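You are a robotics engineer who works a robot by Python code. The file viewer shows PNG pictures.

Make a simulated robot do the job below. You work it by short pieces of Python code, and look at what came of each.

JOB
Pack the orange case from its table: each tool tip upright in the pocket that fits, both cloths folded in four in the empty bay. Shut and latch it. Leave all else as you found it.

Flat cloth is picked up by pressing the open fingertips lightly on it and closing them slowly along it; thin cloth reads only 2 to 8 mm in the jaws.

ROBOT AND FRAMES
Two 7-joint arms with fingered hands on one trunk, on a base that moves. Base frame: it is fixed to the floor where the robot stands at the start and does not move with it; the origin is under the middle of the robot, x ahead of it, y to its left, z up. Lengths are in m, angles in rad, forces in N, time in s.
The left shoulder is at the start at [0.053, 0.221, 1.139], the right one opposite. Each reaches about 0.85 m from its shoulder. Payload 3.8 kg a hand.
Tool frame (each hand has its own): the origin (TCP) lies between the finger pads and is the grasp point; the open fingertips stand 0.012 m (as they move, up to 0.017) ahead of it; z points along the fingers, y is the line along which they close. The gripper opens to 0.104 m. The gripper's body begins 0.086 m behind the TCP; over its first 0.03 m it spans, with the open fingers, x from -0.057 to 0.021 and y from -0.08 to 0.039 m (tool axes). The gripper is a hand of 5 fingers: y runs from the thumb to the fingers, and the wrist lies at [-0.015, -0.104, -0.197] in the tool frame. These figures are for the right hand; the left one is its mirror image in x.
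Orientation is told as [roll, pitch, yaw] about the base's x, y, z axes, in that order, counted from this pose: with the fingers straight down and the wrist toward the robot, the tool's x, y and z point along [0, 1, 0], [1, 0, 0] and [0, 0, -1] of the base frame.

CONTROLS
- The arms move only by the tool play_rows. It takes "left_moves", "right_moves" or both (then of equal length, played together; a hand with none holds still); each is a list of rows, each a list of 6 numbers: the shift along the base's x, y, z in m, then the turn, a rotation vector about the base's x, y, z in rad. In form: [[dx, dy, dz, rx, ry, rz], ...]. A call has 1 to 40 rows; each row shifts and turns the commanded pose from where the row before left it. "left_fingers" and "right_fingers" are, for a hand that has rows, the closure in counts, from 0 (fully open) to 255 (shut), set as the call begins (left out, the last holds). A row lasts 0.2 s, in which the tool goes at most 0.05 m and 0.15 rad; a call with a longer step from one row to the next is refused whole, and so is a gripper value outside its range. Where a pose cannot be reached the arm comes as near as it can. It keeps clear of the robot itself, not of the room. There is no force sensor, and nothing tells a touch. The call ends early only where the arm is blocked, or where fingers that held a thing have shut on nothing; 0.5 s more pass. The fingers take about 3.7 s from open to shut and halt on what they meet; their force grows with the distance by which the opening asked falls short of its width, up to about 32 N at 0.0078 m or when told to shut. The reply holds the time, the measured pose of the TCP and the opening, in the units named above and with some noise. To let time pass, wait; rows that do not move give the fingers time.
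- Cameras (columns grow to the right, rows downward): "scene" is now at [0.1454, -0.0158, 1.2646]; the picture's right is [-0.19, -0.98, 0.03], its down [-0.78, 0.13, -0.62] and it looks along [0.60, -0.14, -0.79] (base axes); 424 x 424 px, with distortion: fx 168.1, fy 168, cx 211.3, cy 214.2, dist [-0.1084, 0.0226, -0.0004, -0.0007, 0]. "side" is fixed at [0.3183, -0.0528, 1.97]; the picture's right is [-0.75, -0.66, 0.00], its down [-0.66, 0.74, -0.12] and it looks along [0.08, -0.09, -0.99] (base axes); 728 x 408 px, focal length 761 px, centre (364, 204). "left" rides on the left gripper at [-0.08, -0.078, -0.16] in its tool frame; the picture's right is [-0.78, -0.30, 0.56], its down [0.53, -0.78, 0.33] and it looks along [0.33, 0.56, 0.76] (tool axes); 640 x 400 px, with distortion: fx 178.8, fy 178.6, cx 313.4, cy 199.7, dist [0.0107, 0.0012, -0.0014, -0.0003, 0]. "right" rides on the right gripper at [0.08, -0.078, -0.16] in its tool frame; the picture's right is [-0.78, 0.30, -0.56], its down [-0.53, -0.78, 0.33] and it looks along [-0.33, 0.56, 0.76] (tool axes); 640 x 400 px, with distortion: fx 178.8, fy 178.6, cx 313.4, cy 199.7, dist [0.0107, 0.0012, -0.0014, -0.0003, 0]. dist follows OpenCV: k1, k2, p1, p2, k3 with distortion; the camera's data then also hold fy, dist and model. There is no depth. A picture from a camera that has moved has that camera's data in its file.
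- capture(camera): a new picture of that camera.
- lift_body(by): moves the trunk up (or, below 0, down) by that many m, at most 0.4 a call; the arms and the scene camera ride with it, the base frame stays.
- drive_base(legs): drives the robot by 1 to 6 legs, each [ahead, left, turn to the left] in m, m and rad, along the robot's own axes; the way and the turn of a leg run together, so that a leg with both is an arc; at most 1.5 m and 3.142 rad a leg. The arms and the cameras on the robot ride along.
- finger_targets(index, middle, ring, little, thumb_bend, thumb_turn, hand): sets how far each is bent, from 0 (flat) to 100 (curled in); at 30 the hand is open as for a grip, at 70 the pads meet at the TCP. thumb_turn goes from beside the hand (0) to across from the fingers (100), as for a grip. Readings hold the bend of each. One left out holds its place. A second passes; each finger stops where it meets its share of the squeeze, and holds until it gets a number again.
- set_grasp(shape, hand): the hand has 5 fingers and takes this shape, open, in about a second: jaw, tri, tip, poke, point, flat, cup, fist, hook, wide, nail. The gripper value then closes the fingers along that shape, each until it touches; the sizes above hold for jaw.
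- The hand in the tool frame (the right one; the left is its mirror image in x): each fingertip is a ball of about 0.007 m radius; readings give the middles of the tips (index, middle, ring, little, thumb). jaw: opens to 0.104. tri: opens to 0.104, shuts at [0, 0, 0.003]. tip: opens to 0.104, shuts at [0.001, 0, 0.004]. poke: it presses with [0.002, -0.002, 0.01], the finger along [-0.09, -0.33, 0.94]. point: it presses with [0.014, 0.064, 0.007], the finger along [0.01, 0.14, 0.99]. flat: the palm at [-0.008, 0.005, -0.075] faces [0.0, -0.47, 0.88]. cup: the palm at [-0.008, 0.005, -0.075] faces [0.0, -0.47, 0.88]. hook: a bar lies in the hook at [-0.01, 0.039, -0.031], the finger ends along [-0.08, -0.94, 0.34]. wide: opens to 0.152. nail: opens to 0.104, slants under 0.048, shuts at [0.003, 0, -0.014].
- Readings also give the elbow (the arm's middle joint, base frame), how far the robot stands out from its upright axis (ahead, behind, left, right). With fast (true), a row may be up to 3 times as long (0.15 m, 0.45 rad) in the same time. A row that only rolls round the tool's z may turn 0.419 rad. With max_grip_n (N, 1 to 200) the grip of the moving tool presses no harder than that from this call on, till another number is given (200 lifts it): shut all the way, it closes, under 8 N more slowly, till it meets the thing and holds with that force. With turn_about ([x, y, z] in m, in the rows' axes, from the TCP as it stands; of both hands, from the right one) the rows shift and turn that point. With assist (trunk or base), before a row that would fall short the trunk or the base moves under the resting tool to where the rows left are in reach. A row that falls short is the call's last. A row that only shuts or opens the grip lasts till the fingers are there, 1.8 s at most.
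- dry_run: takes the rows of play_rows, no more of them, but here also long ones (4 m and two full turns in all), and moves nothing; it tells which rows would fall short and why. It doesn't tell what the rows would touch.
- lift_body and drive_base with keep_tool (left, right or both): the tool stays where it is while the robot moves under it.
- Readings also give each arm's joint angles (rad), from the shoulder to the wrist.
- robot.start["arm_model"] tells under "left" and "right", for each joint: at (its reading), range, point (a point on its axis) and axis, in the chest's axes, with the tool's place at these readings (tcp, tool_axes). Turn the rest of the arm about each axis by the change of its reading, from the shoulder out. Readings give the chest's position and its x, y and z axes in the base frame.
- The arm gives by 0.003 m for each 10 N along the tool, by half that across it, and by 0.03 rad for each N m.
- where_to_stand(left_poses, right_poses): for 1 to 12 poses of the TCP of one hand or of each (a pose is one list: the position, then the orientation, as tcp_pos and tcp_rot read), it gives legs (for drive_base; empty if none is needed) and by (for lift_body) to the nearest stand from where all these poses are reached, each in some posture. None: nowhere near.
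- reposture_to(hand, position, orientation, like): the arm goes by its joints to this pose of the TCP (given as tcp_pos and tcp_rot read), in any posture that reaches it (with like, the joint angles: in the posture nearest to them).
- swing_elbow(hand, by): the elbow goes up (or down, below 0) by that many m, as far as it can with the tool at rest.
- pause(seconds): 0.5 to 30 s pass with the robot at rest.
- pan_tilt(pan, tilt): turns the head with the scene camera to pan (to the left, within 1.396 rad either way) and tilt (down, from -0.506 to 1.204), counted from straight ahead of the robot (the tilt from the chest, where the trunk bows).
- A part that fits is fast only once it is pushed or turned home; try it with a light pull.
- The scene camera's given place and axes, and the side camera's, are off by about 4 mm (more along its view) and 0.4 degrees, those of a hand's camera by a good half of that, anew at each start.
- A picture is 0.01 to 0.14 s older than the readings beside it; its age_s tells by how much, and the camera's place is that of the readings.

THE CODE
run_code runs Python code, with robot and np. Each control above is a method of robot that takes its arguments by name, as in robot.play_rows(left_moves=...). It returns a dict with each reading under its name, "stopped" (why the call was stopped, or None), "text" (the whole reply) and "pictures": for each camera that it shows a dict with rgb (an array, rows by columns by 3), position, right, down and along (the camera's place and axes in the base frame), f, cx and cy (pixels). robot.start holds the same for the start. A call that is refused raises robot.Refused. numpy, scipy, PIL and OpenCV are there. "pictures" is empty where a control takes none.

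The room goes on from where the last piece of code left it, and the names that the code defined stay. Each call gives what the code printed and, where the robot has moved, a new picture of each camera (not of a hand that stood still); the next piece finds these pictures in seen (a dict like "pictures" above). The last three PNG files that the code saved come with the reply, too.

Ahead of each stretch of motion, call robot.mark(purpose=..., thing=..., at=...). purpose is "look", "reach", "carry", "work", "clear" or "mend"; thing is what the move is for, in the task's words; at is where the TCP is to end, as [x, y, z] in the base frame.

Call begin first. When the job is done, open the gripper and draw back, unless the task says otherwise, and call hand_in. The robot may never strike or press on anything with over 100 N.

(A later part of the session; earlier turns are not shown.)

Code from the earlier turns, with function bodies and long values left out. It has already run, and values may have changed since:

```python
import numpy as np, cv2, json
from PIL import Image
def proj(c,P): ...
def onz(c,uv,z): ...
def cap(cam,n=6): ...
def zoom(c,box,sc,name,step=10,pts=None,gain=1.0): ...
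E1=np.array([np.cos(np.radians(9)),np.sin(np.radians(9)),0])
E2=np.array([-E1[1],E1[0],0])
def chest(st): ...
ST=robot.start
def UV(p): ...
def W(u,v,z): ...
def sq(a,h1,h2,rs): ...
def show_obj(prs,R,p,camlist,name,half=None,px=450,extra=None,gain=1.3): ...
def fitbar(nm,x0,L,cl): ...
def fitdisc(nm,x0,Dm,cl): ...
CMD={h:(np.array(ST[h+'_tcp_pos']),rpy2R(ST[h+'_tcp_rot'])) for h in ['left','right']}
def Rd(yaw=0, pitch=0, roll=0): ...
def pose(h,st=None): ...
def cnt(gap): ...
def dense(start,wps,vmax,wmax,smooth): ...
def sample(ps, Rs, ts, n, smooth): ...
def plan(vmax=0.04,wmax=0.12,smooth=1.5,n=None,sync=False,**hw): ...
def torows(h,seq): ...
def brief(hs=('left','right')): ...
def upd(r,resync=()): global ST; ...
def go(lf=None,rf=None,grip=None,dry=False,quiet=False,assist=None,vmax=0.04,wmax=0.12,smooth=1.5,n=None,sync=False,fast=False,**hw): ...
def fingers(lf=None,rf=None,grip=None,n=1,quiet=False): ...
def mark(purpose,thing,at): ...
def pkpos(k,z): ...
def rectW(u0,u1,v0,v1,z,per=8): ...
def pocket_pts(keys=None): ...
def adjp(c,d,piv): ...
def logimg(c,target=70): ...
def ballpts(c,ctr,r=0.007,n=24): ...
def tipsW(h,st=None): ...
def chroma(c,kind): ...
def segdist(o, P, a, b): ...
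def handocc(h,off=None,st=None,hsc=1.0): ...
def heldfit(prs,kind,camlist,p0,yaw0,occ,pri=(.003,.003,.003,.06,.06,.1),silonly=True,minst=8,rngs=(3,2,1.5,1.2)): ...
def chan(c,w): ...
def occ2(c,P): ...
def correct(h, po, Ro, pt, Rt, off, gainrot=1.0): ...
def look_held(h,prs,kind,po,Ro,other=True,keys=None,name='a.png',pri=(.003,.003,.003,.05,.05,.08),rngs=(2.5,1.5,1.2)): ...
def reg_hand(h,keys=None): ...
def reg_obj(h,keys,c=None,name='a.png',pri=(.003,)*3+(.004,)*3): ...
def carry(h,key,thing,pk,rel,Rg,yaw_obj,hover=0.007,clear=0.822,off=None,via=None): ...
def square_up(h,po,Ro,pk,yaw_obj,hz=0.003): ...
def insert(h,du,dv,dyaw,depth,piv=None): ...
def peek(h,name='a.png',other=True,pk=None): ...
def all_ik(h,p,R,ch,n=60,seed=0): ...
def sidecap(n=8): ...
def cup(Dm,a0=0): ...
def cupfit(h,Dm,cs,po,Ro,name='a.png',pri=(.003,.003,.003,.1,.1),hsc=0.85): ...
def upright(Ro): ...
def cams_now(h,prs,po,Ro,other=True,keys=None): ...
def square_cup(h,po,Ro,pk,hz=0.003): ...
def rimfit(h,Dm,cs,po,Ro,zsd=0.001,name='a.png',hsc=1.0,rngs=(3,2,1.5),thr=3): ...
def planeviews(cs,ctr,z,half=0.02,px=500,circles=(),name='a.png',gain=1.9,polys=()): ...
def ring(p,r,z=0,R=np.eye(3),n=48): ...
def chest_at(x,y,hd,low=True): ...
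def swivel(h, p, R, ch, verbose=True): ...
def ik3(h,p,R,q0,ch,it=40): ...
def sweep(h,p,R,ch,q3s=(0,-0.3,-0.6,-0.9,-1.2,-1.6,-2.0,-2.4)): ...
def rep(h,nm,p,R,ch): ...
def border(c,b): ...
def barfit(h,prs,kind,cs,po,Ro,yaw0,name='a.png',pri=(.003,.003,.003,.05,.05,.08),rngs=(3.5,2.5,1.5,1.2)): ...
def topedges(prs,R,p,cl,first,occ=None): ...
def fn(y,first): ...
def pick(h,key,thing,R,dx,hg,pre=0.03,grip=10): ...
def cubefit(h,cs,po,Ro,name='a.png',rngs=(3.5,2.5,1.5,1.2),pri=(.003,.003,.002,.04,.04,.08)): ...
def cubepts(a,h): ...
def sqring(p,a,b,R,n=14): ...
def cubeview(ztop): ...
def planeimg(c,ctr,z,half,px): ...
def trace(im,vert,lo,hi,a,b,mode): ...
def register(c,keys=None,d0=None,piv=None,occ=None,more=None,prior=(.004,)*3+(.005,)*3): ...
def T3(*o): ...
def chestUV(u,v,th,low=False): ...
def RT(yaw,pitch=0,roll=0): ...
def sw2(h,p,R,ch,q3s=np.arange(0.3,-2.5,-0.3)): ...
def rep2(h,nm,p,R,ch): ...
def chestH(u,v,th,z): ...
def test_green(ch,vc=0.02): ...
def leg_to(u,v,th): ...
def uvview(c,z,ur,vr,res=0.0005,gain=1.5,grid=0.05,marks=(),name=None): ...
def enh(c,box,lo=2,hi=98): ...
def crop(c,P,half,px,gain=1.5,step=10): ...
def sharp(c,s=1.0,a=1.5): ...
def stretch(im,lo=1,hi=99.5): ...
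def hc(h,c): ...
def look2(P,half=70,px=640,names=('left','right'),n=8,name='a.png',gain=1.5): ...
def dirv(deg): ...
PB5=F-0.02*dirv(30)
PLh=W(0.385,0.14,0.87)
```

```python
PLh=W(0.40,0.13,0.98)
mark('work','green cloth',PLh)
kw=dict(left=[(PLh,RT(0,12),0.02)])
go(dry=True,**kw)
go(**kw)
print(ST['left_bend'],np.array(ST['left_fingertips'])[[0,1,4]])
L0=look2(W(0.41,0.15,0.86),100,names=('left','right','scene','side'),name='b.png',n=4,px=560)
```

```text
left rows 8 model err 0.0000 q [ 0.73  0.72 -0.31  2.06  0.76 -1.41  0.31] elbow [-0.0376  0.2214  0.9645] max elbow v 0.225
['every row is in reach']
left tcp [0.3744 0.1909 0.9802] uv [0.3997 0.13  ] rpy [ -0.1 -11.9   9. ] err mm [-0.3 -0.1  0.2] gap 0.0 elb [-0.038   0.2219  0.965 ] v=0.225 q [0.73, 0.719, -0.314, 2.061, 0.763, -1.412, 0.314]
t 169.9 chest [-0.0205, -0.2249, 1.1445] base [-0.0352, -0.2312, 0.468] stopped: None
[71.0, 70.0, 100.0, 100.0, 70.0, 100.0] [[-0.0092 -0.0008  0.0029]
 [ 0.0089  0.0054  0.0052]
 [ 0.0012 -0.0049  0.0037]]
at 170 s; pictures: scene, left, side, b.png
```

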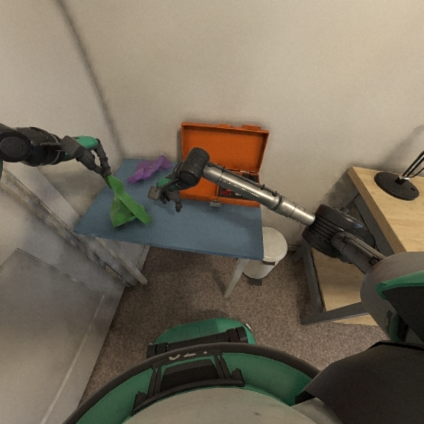

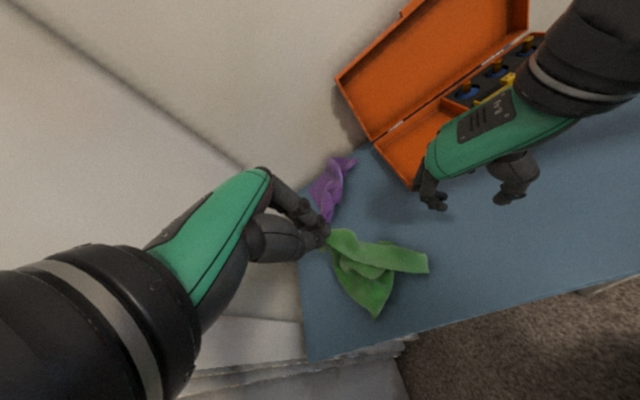

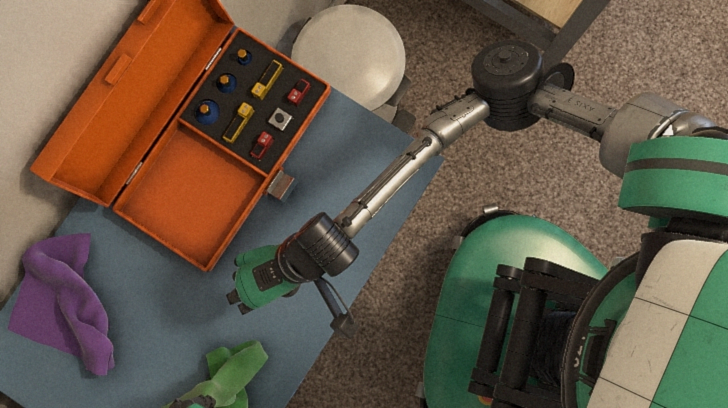

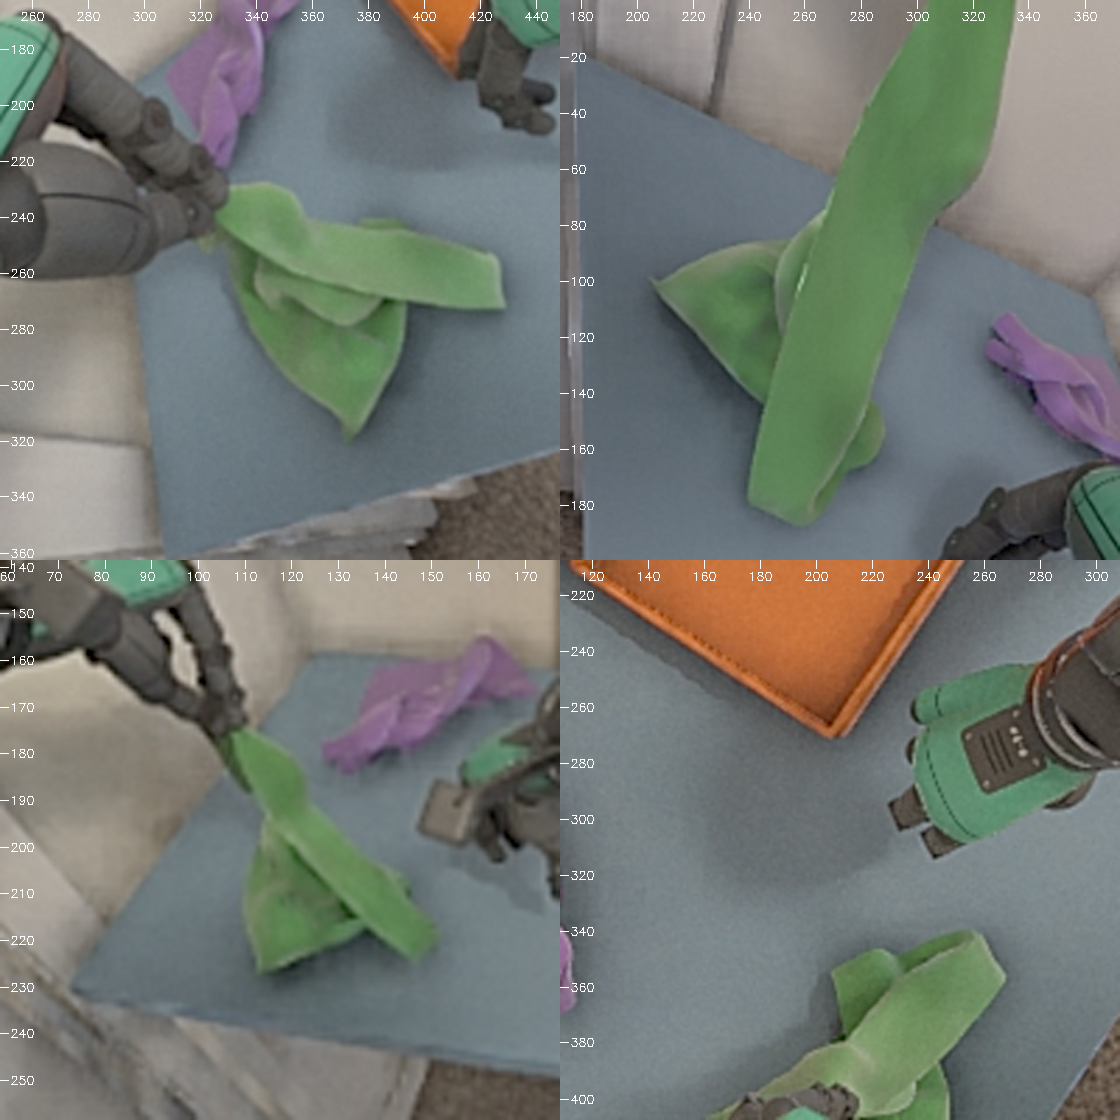

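```python
L0=look2(W(0.41,0.12,0.80),60,names=('left','right','scene','side'),name='b.png',n=10,px=640)
tipL=tipsW('left')[[1,4]].mean(0); print(UV(tipL),tipL[2])
for nm,o in [('K1',[('left',(428.5,272.5)),('right',(240,177)),('side',(267.5,356.5)),('scene',(147,224))]),('K2',[('left',(425,254)),('right',(261,186.5)),('side',(258,340)),('scene',(151,219))]),('N',[('left',(374,318.5)),('right',(205,99.5)),('scene',(113,227))])]:
    print(nm,end=' '); p=T3(*[(L0[k],uv) for k,uv in o]); print('   dist',np.linalg.norm(p-tipL))
```

```text
[0.4008 0.135 ] 0.9758876681090622
K1 [0.3824 0.0615] 0.775 [1.1, 1.0, 0.7, 0.1]
   dist 0.21495056860356754
K2 [0.4083 0.0505] 0.775 [0.7, 1.4, 1.9, 1.3]
   dist 0.218053252798245
N [0.3465 0.1709] 0.782 [0.6, 0.9, 0.6]
   dist 0.204355898486262
at 170 s; pictures: b.png
```

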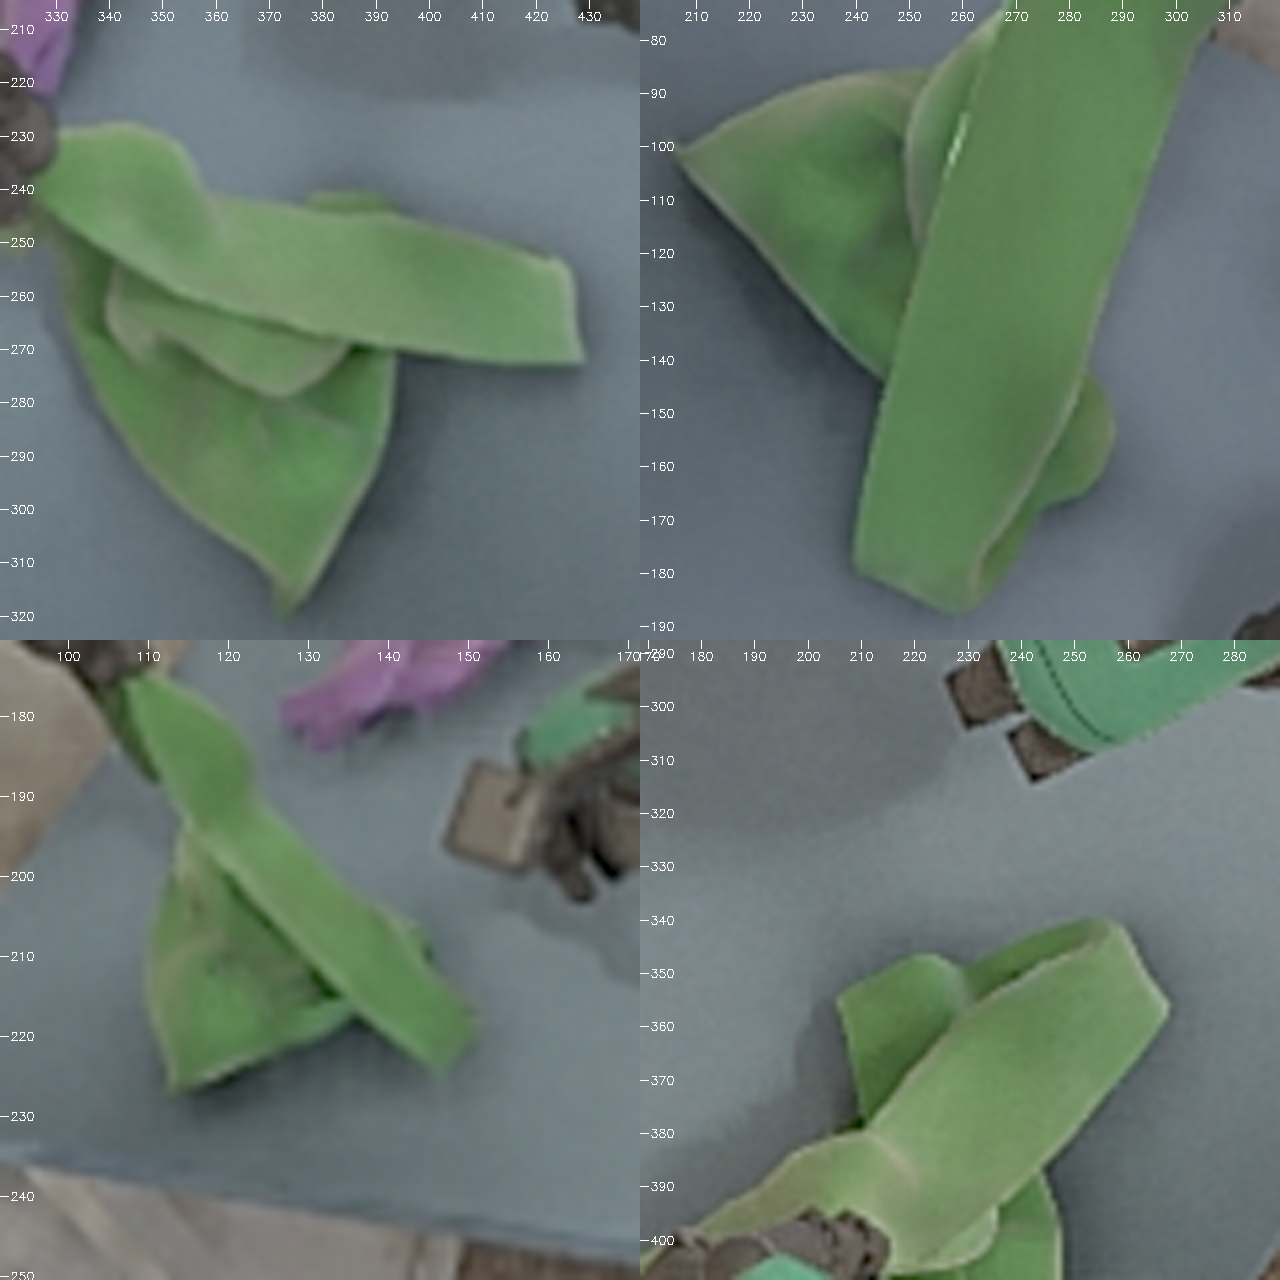

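```python
PLh=W(0.41,0.12,1.08)
mark('work','green cloth',PLh)
kw=dict(left=[(PLh,RT(0,20),0.02)])
go(**kw)
print(ST['left_bend'],np.array(ST['left_fingertips'])[[0,1,4]])
L0=look2(W(0.41,0.13,0.88),110,names=('left','right','scene','side'),name='b.png',n=4,px=600)
```

```text
left tcp [0.3856 0.1832 1.0802] uv [0.4095 0.1206] rpy [  0.  -20.    9.1] err mm [-0.6  0.5  0.2] gap 0.0 elb [-0.0011  0.2302  0.9931] v=0.228 q [0.929, 0.677, -0.293, 2.079, 0.787, -1.496, 0.351]
t 171.8 chest [-0.0206, -0.2249, 1.1445] base [-0.0352, -0.2312, 0.468] stopped: None
[71.0, 70.0, 100.0, 100.0, 70.0, 100.0] [[-0.0092 -0.0008  0.0029]
 [ 0.0089  0.0054  0.0052]
 [ 0.0012 -0.0049  0.0037]]
at 174 s; pictures: scene, left, side, b.png
```

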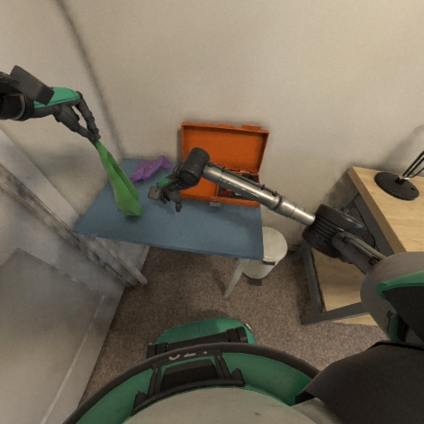

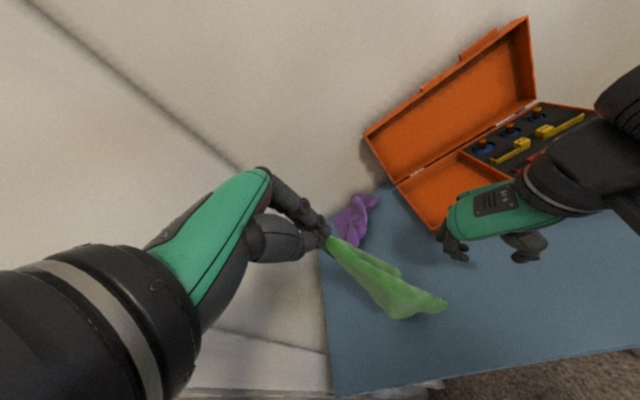

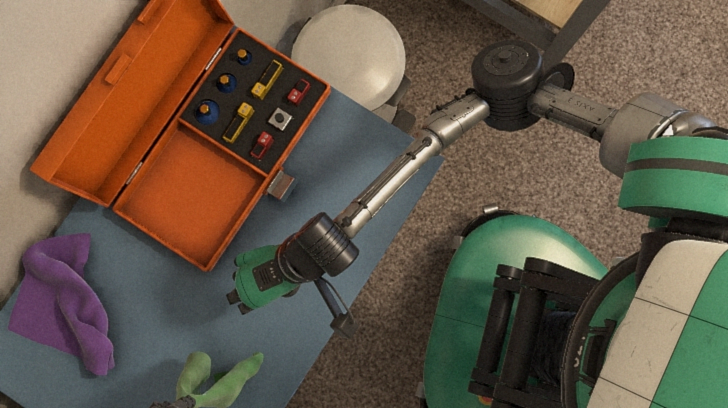

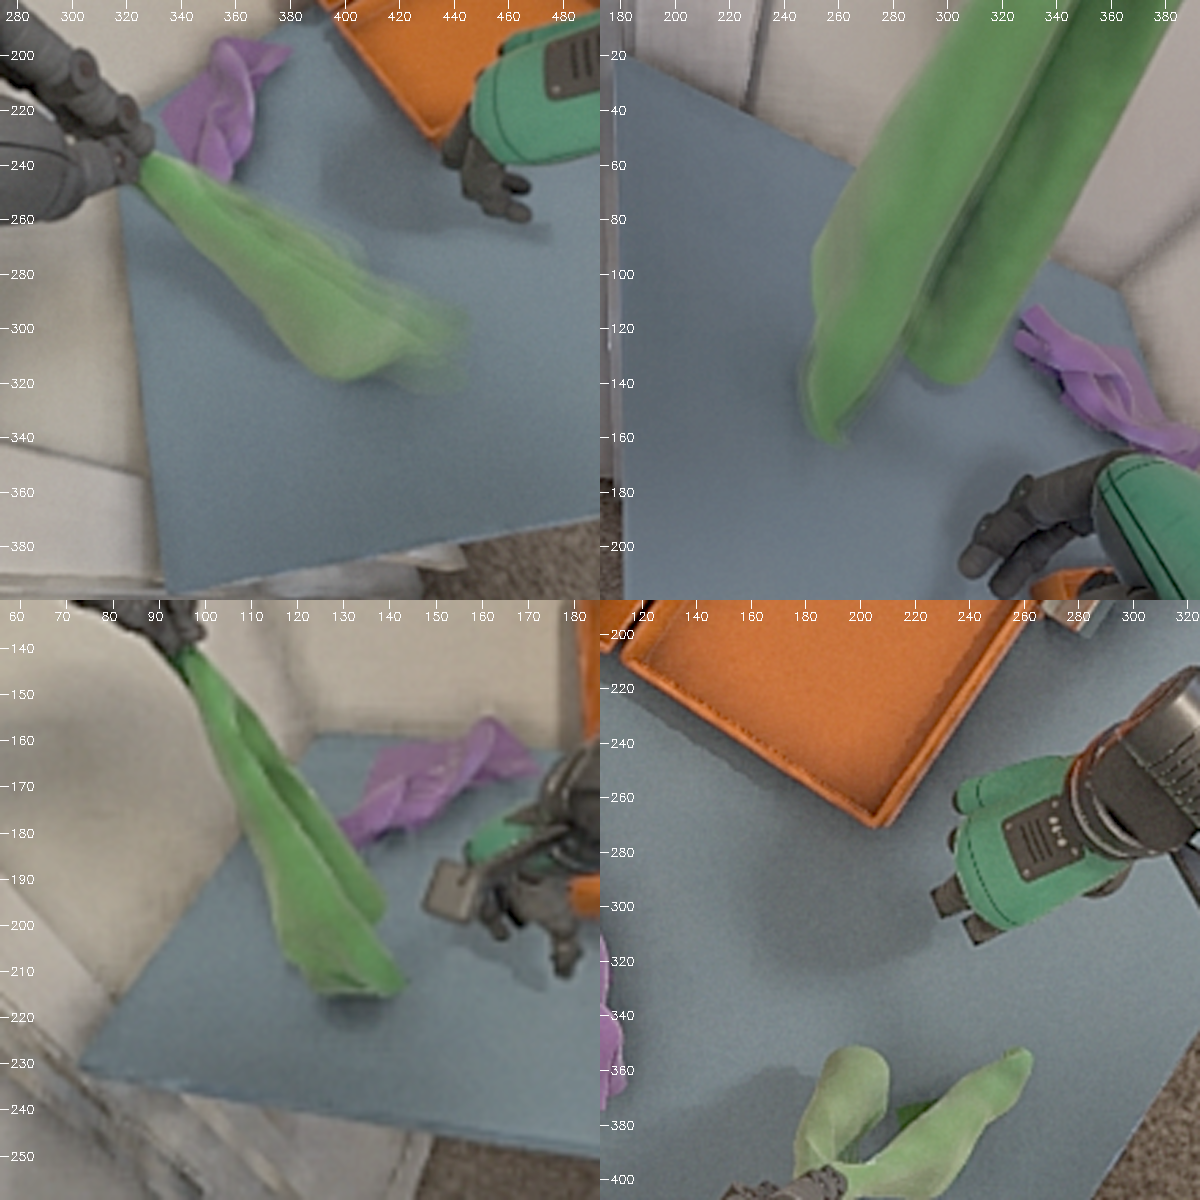

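```python
for _ in range(6): robot.capture(camera='side')
L0=look2(W(0.41,0.12,0.85),70,names=('left','right','scene','side'),name='b.png',n=3,px=640)
```

```text
at 174 s; pictures: b.png
```

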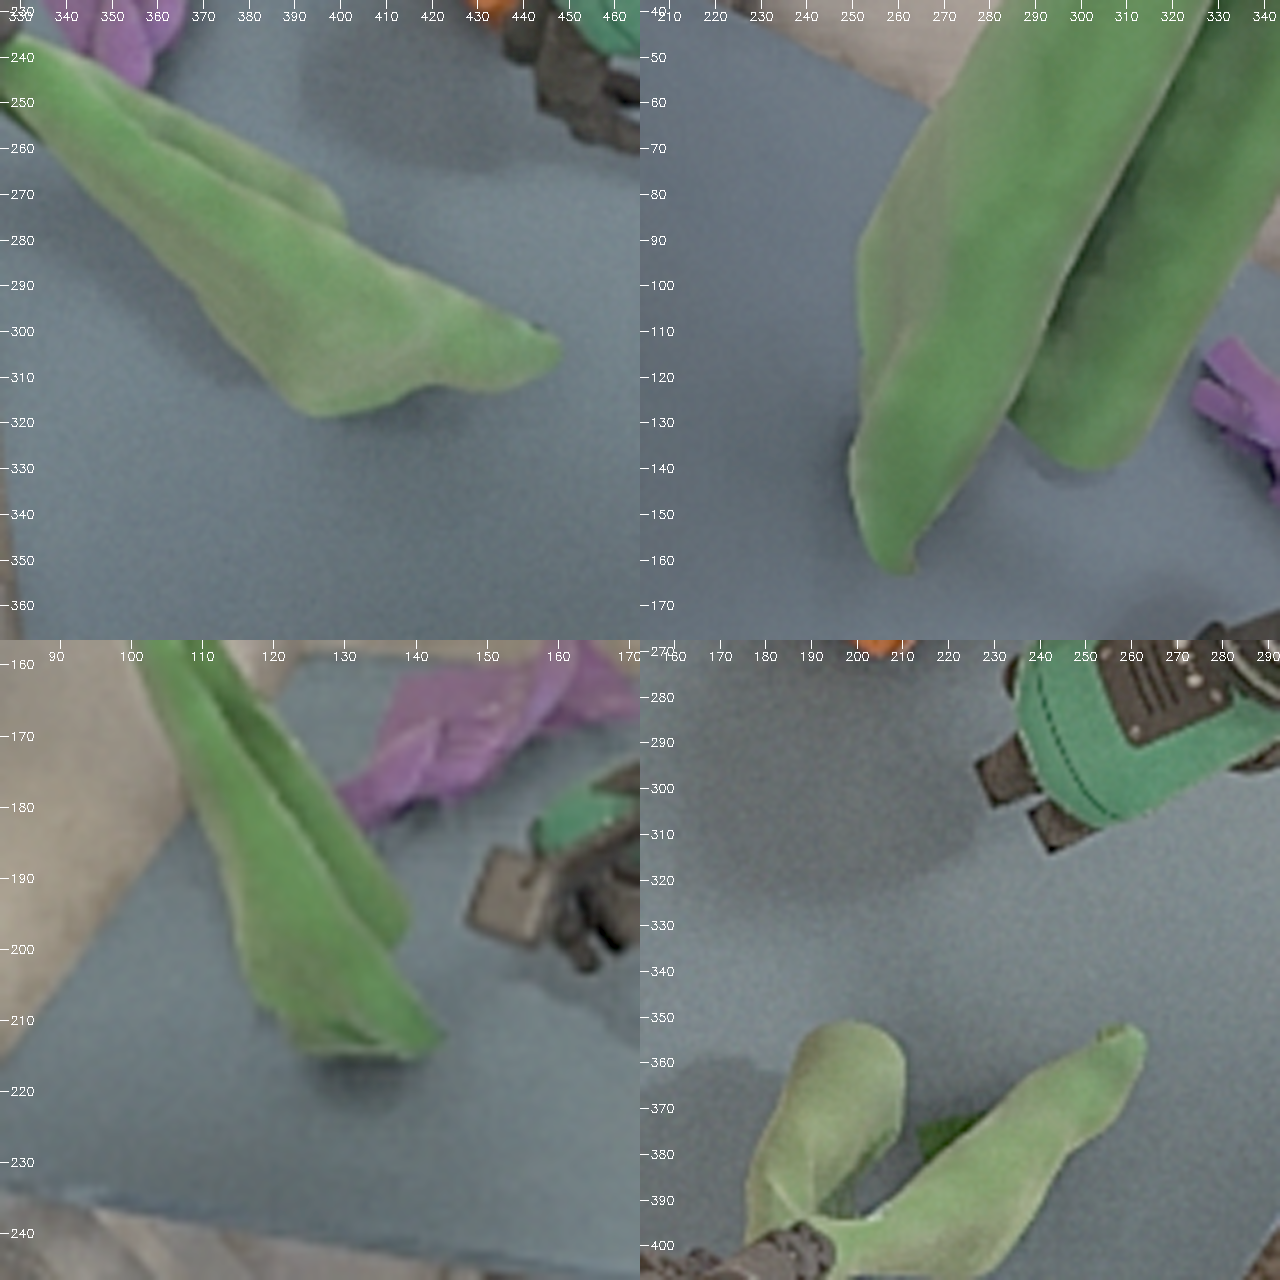

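```python
tipL=tipsW('left')[[1,4]].mean(0); print(UV(tipL),tipL[2])
for nm,o in [('K',[('left',(448,304)),('right',(261,163)),('side',(260,352)),('scene',(144,212.5))]),('far',[('left',(400,274)),('right',(303,140)),('side',(203,352)),('scene',(138,198))]),('N',[('left',(396,318)),('right',(253,95)),('scene',(116,203))])]:
    print(nm,end=' '); p=T3(*[(L0[k],uv) for k,uv in o]); print('   dist',np.linalg.norm(p-tipL))
p=onz(L0['side'],np.array([213.5,374.]),0.764); print(UV(p),np.linalg.norm(p-tipL))
L1=look2(W(0.395,0.06,0.815),28,names=('left','right','scene','side'),name='b.png',n=12,px=560,gain=1.4)
```

```text
[0.4113 0.1257] 1.076103757188807
K [0.3896 0.0549] 0.832 [2.7, 1.7, 1.8, 0.9]
   dist 0.2549562014356154
far [0.4594 0.1032] 0.825 [2.2, 1.5, 3.3, 1.9]
   dist 0.25644062959841185
N [0.3838 0.133 ] 0.861 [2.0, 11.2, 3.3]
   dist 0.2173826427605751
[[0.4402 0.1305]] 0.3134832721244611
at 174 s; pictures: b.png
```

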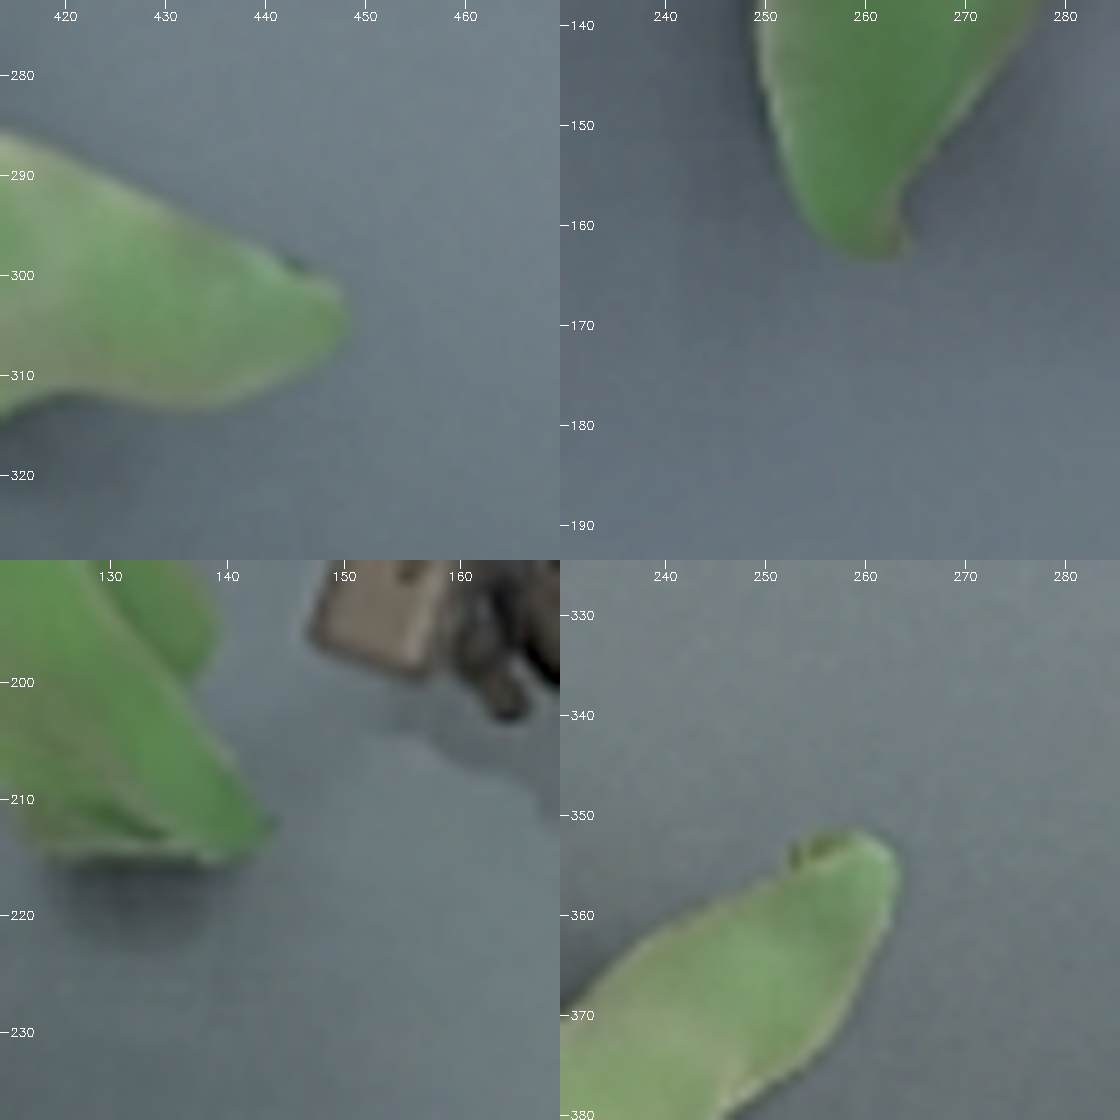

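```python
def gmask(c,col='g'):
    im=c['rgb'].astype(np.float32); R_,G_,B_=im[...,0],im[...,1],im[...,2]
    if col=='g': return np.clip(((G_-B_)/(G_+B_+10)-0.02)/0.08,0,1)*(G_>R_*1.02)
    return np.clip((((R_+B_)/2-G_)/(G_+R_+10)-0.02)/0.08,0,1)*(B_>G_*1.02)
def hull(cs,ur,vr,zr,res=0.002,col='g',thr=0.4):
    us,vs,zs=[np.arange(a,b,res) for a,b in(ur,vr,zr)]; U,V,Z=np.meshgrid(us,vs,zs,indexing='ij')
    P=U.reshape(-1,1)*E1+V.reshape(-1,1)*E2+Z.reshape(-1,1)*np.array([0,0,1.]); ok=np.ones(len(P),bool)
    for c in cs:
        uv=proj(c,P); m=gmask(c,col); H,Wd=m.shape; ins=(uv[:,0]>=0)&(uv[:,0]<Wd-1)&(uv[:,1]>=0)&(uv[:,1]<H-1)
        val=m[np.clip(uv[:,1].round().astype(int),0,H-1),np.clip(uv[:,0].round().astype(int),0,Wd-1)]
        ok&=(val>thr)|~ins
    return us,vs,zs,ok.reshape(U.shape)
# align the scene camera on the tip
us,vs,zs,Hh=hull([L1['left'],L1['right'],L1['side'],L1['scene']],(0.35,0.45),(0.03,0.14),(0.77,0.93),thr=0.2)
def hullpic(us,vs,zs,Hh,name,sc=7):
    ims=[]
    for ax,(A,B,na,nb) in enumerate([(vs,zs,'v','z'),(us,zs,'u','z'),(vs,us,'v','u')]):
        S=Hh.sum(ax); 
        if ax==0: S=S.T[::-1,::-1]; xa=A[::-1]; ya=B[::-1]
        elif ax==1: S=S.T[::-1]; xa=A; ya=B[::-1]
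        else: S=S[::-1,::-1]; xa=A[::-1]; ya=B[::-1]
        im=np.where(S>0,80+175*S/max(S.max(),1),0).astype(np.uint8); im=cv2.cvtColor(cv2.resize(im,None,fx=sc,fy=sc,interpolation=cv2.INTER_NEAREST),cv2.COLOR_GRAY2RGB)
        for i,x_ in enumerate(xa):
            if abs(x_/0.02-round(x_/0.02))<0.02: cv2.line(im,(i*sc+sc//2,0),(i*sc+sc//2,im.shape[0]),(90,40,40),1); cv2.putText(im,'%s%.2f'%(na,x_),(i*sc-15,12),0,0.38,(255,255,0),1)
        for i,y_ in enumerate(ya):
            if abs(y_/0.02-round(y_/0.02))<0.02: cv2.line(im,(0,i*sc+sc//2),(im.shape[1],i*sc+sc//2),(90,40,40),1); cv2.putText(im,'%s%.2f'%(nb,y_),(2,i*sc),0,0.38,(255,255,0),1)
        ims.append(im)
    Hm=max(i.shape[0] for i in ims); Image.fromarray(np.hstack([np.pad(i,((0,Hm-i.shape[0]),(0,8),(0,0)),constant_values=60) for i in ims])).save(name)
hullpic(us,vs,zs,Hh,'a.png')
Image.fromarray(cv2.resize(L1['right']['rgb'][0:200,200:420],None,fx=4,fy=4,interpolation=cv2.INTER_CUBIC)).save('b.png')
```

```text
at 174 s; pictures: a.png, b.png
```

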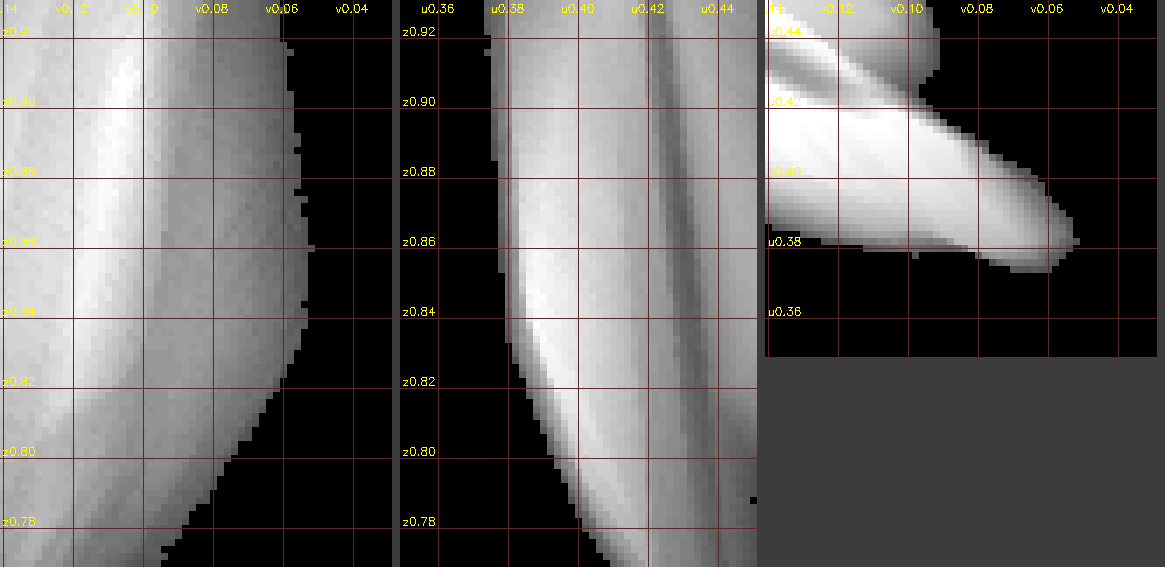

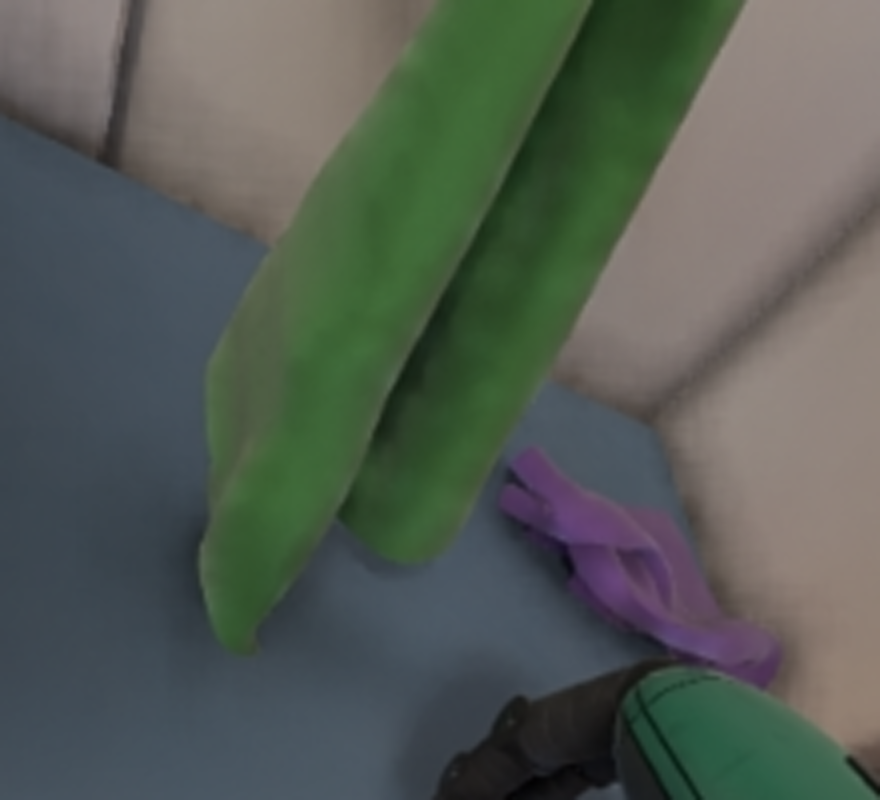

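```python
PLh=W(0.42,0.12,1.15); PRg=W(0.375,-0.025,0.895); RRg=RT(-10,0,65)
print(RRg.round(2), 'wrist',UV(PRg+RRg@[-0.015,-0.104,-0.197]),(PRg+RRg@[-0.015,-0.104,-0.197])[2],'cam',UV(PRg+RRg@[0.08,-0.078,-0.16]),(PRg+RRg@[0.08,-0.078,-0.16])[2])
kw=dict(left=[(PLh,RT(0,25),0.012)],right=[(PRg,RRg)])
go(dry=True,**kw)
rep2('right','air',PRg,RRg,chest(ST))
```

```text
[[ 0.01  1.    0.02]
 [ 0.42 -0.02  0.91]
 [ 0.91  0.   -0.42]] wrist [ 0.2405 -0.189 ] 0.9646611807573681 cam [ 0.2789 -0.121 ] 1.035123544841444
left rows 15 model err 0.0000 q [ 1.1   0.63 -0.3   2.02  0.8  -1.54  0.35] elbow [0.0297 0.2334 1.0216] max elbow v 0.227
right rows 15 model err 0.0000 q [ 0.16  0.25 -0.67  2.17 -0.26 -0.87  1.76] elbow [ 0.1616 -0.4401  0.8513] max elbow v -0.444
['every row is in reach']
   r air    -0.6:v-0.44 z0.85 q6-0.8 | -0.9:v-0.50 z0.88 q6-1.0 | -1.2:v-0.52 z0.93 q6-1.0 | -1.5:v-0.52 z0.99 q6-1.1 | -1.8:v-0.50 z1.04 q6-1.1
at 174 s; pictures: scene, side
```

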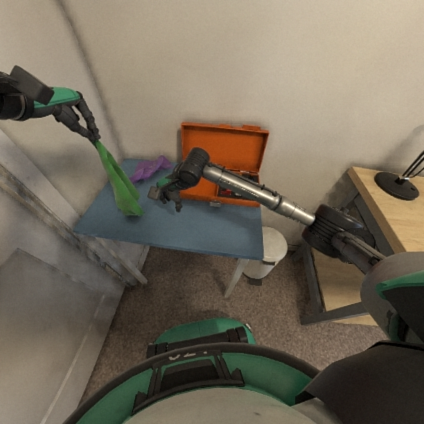

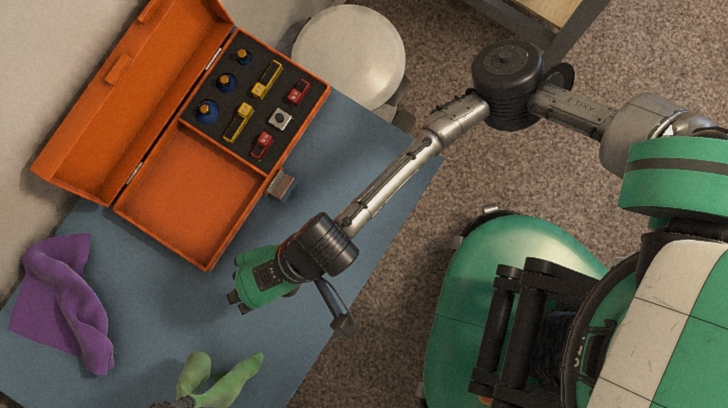

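```python
RRg=RT(-10,0,78); PRg=W(0.38,-0.03,0.89)
mark('reach','green cloth',PRg)
go(left=[(PLh,RT(0,25),0.012)],right=[(PRg,RRg)])
print(ST['left_bend'],np.array(ST['left_fingertips'])[[0,1,4]])
def settle(n=12):
    for _ in range(n): robot.capture(camera='side')
settle()
L1=look2(W(0.41,0.11,0.92),100,names=('left','right','scene','side'),name='b.png',n=3,px=620)
```

```text
left tcp [0.3962 0.1845 1.1504] uv [0.4202 0.1202] rpy [ -0.3 -25.3   9.1] err mm [0.1 0.3 0.4] gap 0.0 elb [0.0288 0.2331 1.0209] v=0.226 q [1.098, 0.632, -0.291, 2.018, 0.803, -1.532, 0.346]
right tcp [0.3795 0.029  0.89  ] uv [ 0.3794 -0.0307] rpy [77.9  0.1 -0.9] err mm [-0.5 -0.8  0. ] gap 0.044 elb [ 0.0971 -0.4358  0.8471] v=-0.446 q [-0.037, 0.119, -0.517, 2.096, -0.206, -0.485, 1.653]
t 177.5 chest [-0.0206, -0.2249, 1.1444] base [-0.0352, -0.2312, 0.468] stopped: None
[71.0, 70.0, 100.0, 100.0, 70.0, 100.0] [[-0.0092 -0.0008  0.0029]
 [ 0.0089  0.0054  0.0052]
 [ 0.0012 -0.0049  0.0037]]
at 178 s; pictures: scene, right, left, side, b.png
```

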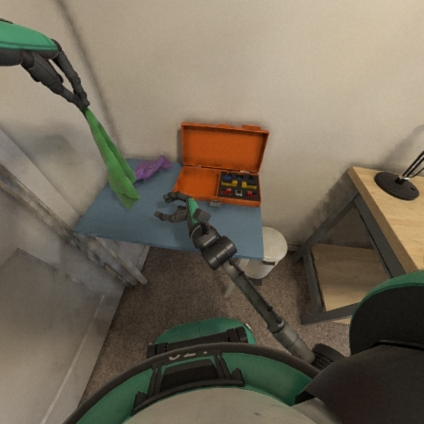

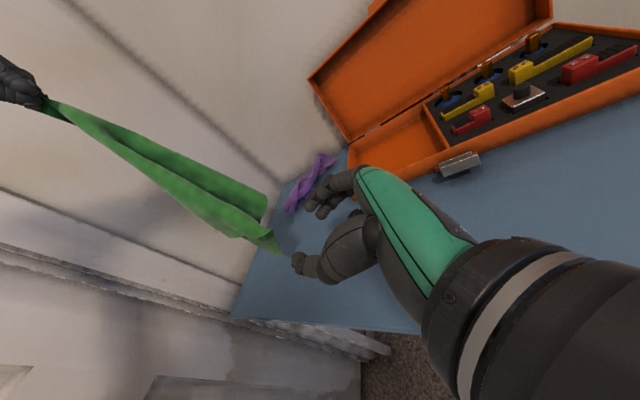

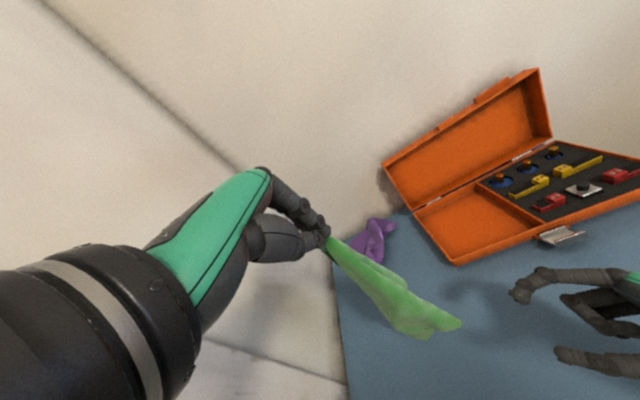

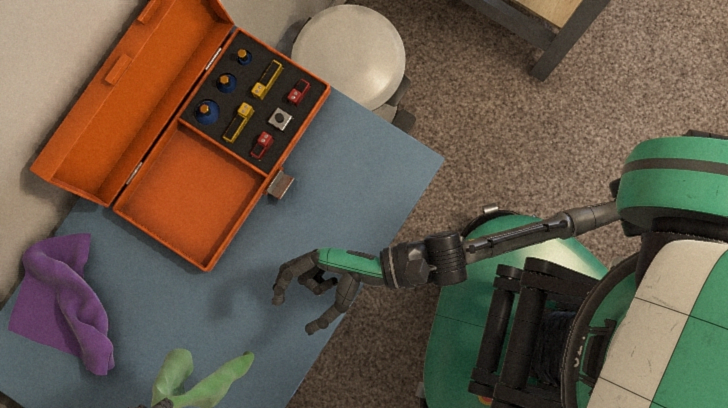

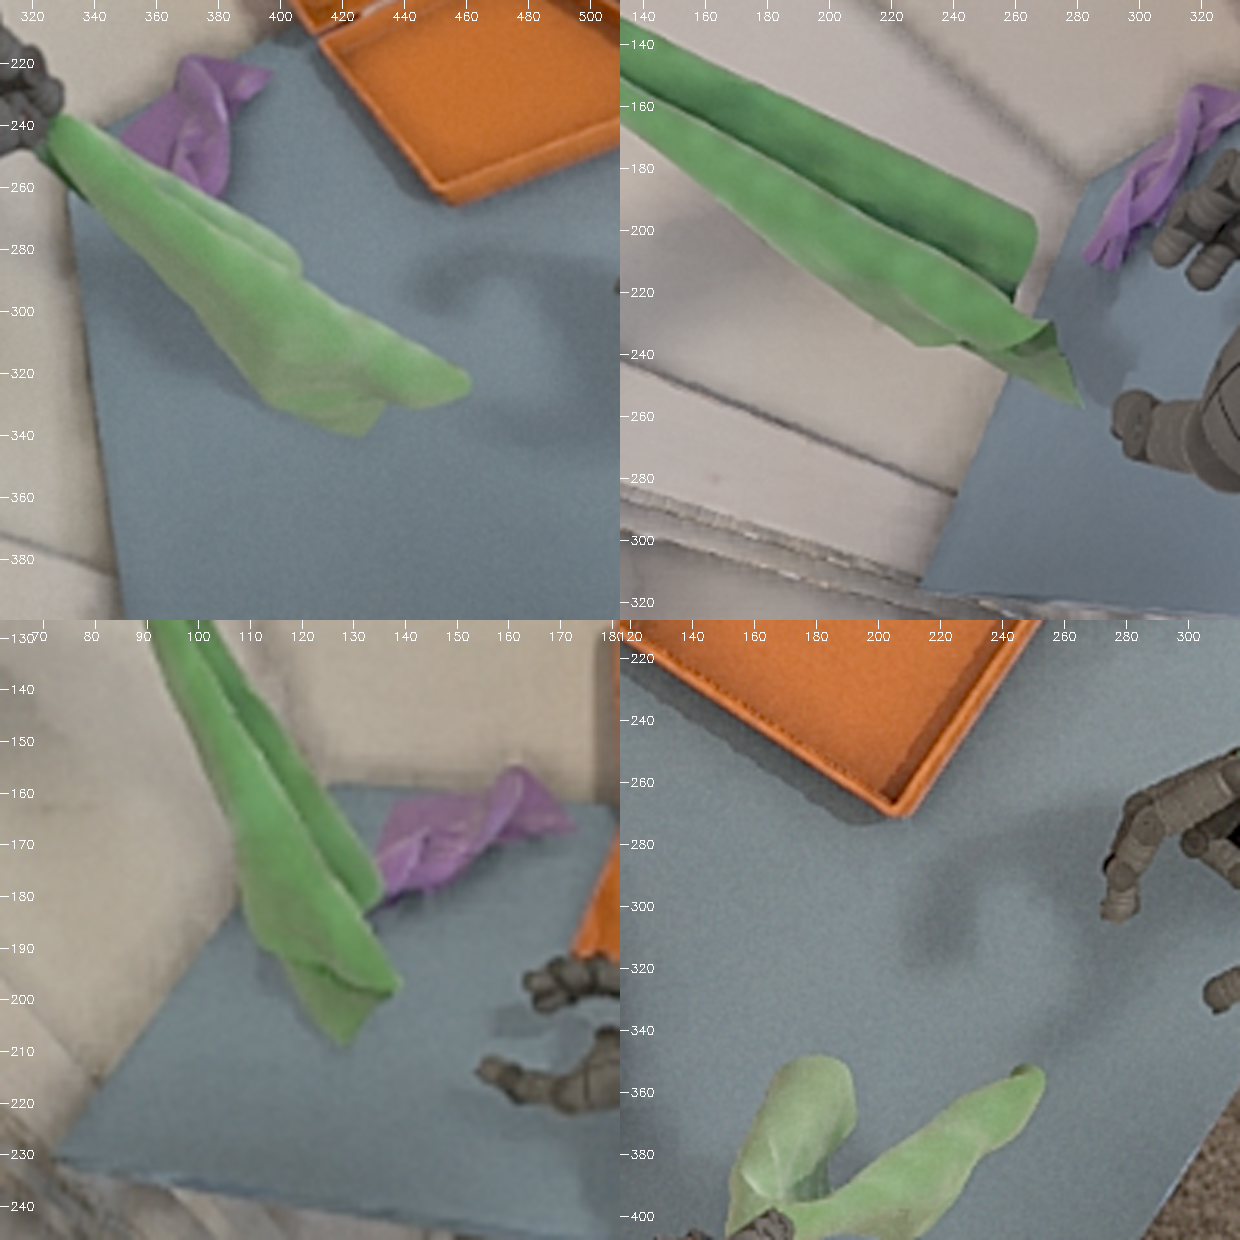

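```python
L1={k:(sidecap(16) if k=='side' else cap(k,16)) for k in('left','right','scene','side')}
for h in('left','right'): L1[h]=hc(h,L1[h])
a=zoom(sharp(L1['right']),(170,170,295,270),8,'a.png'); Image.fromarray(stretch(a)).save('a.png')
b=zoom(sharp(L1['scene']),(90,150,150,215),11,'b.png'); c=zoom(sharp(L1['left']),(350,270,470,350),7,'c.png'); 
Image.fromarray(stretch(b)).save('b.png'); Image.fromarray(stretch(c)).save('c.png')
```

```text
at 178 s; pictures: a.png, b.png, c.png
```

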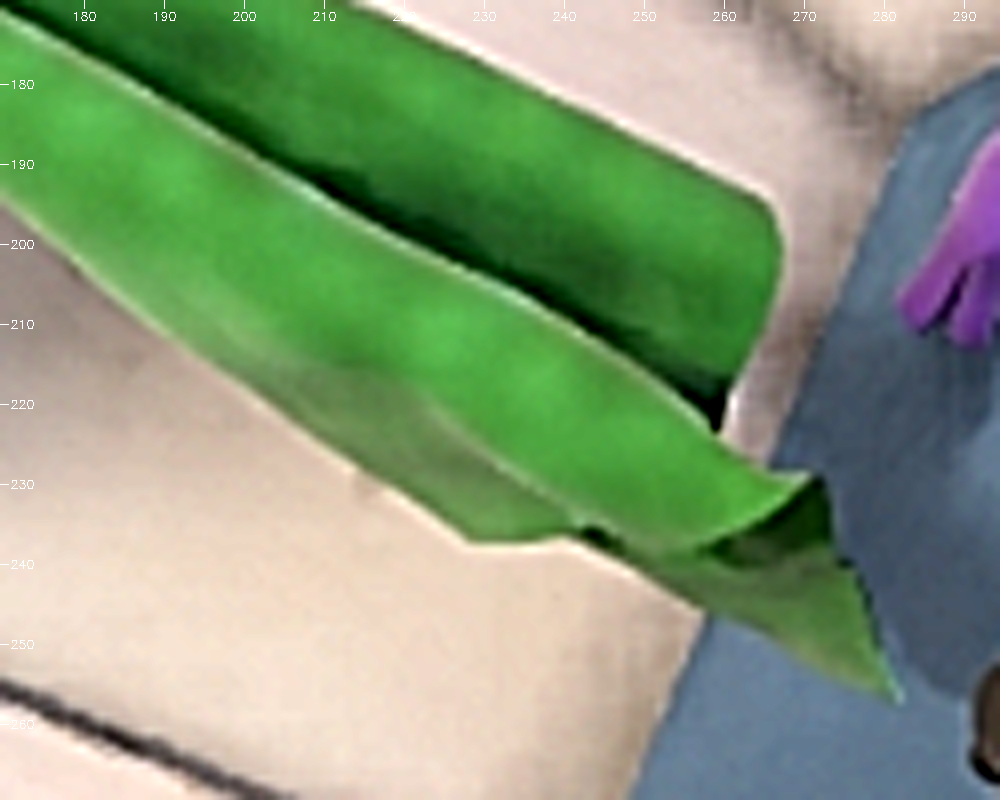

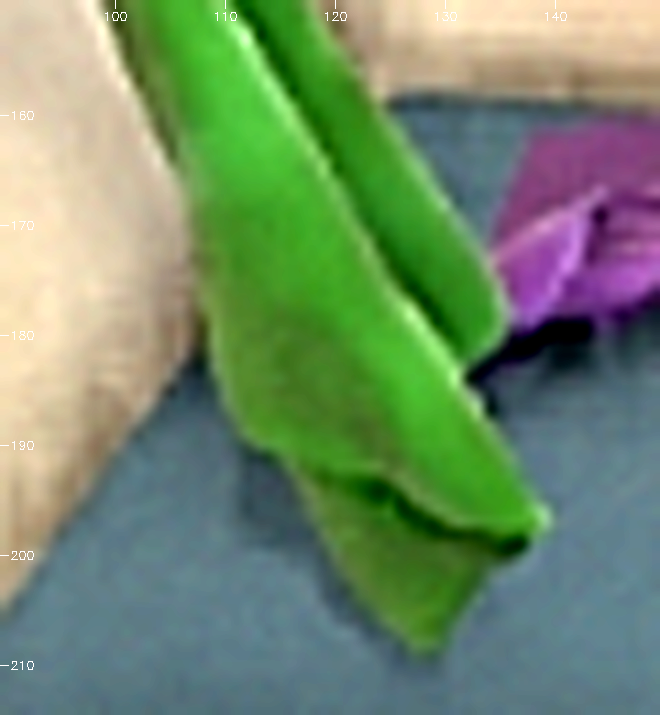

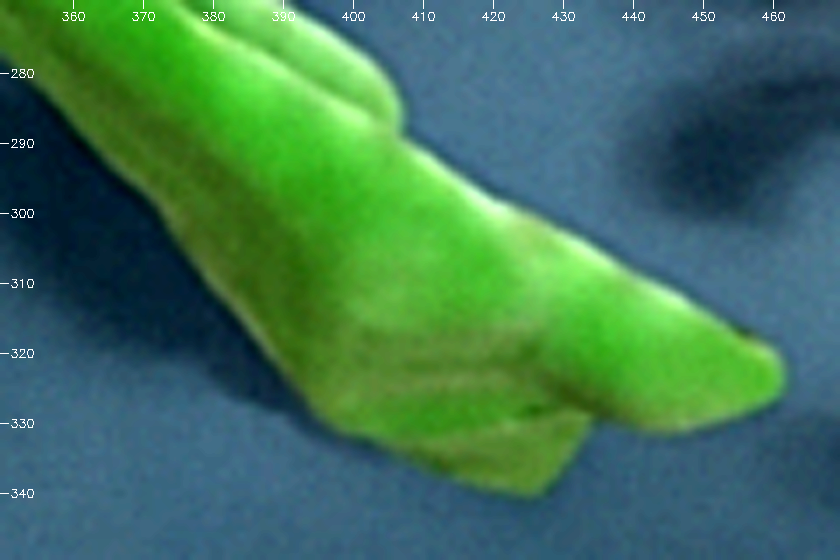

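```python
tipL=tipsW('left')[[1,4]].mean(0); print(UV(tipL),tipL[2])
for nm,o in [('K',[('left',(461,323)),('right',(271,229)),('side',(252,353)),('scene',(139,197))]),('D',[('left',(426.5,340)),('right',(282.5,257.5)),('scene',(128.5,209))]),('N',[('left',(397,331)),('right',(229,237.5)),('scene',(112,189.5))]),('M',[('left',(427,328)),('right',(243,235.5)),('scene',(123,193))]),('far',[('left',(406,284)),('right',(266,197)),('side',(180,349)),('scene',(136,178))])]:
    print(nm,end=' '); p=T3(*[(L1[k],uv) for k,uv in o]); print('   dist',np.linalg.norm(p-tipL))
zoom(sharp(L1['right']),(0,50,200,220),5,'a.png',gain=1.6)
zoom(sharp(L1['left']),(305,220,385,290),10,'b.png',gain=1.6)
```

```text
[0.4223 0.1253] 1.146461817988937
K [0.3979 0.0525] 0.895 [3.1, 4.2, 0.6, 2.0]
   dist 0.2632037485784277
D [0.4103 0.1245] 0.81 [2.0, 2.4, 1.9]
   dist 0.33698487949673794
N [0.4031 0.1427] 0.909 [1.6, 1.9, 1.2]
   dist 0.2386265960338351
M [0.3962 0.0995] 0.908 [2.6, 2.8, 2.1]
   dist 0.24175318314186517
far [0.4794 0.0998] 0.897 [4.5, 2.7, 3.5, 0.9]
   dist 0.25700794269366106
at 178 s; pictures: a.png, b.png
```

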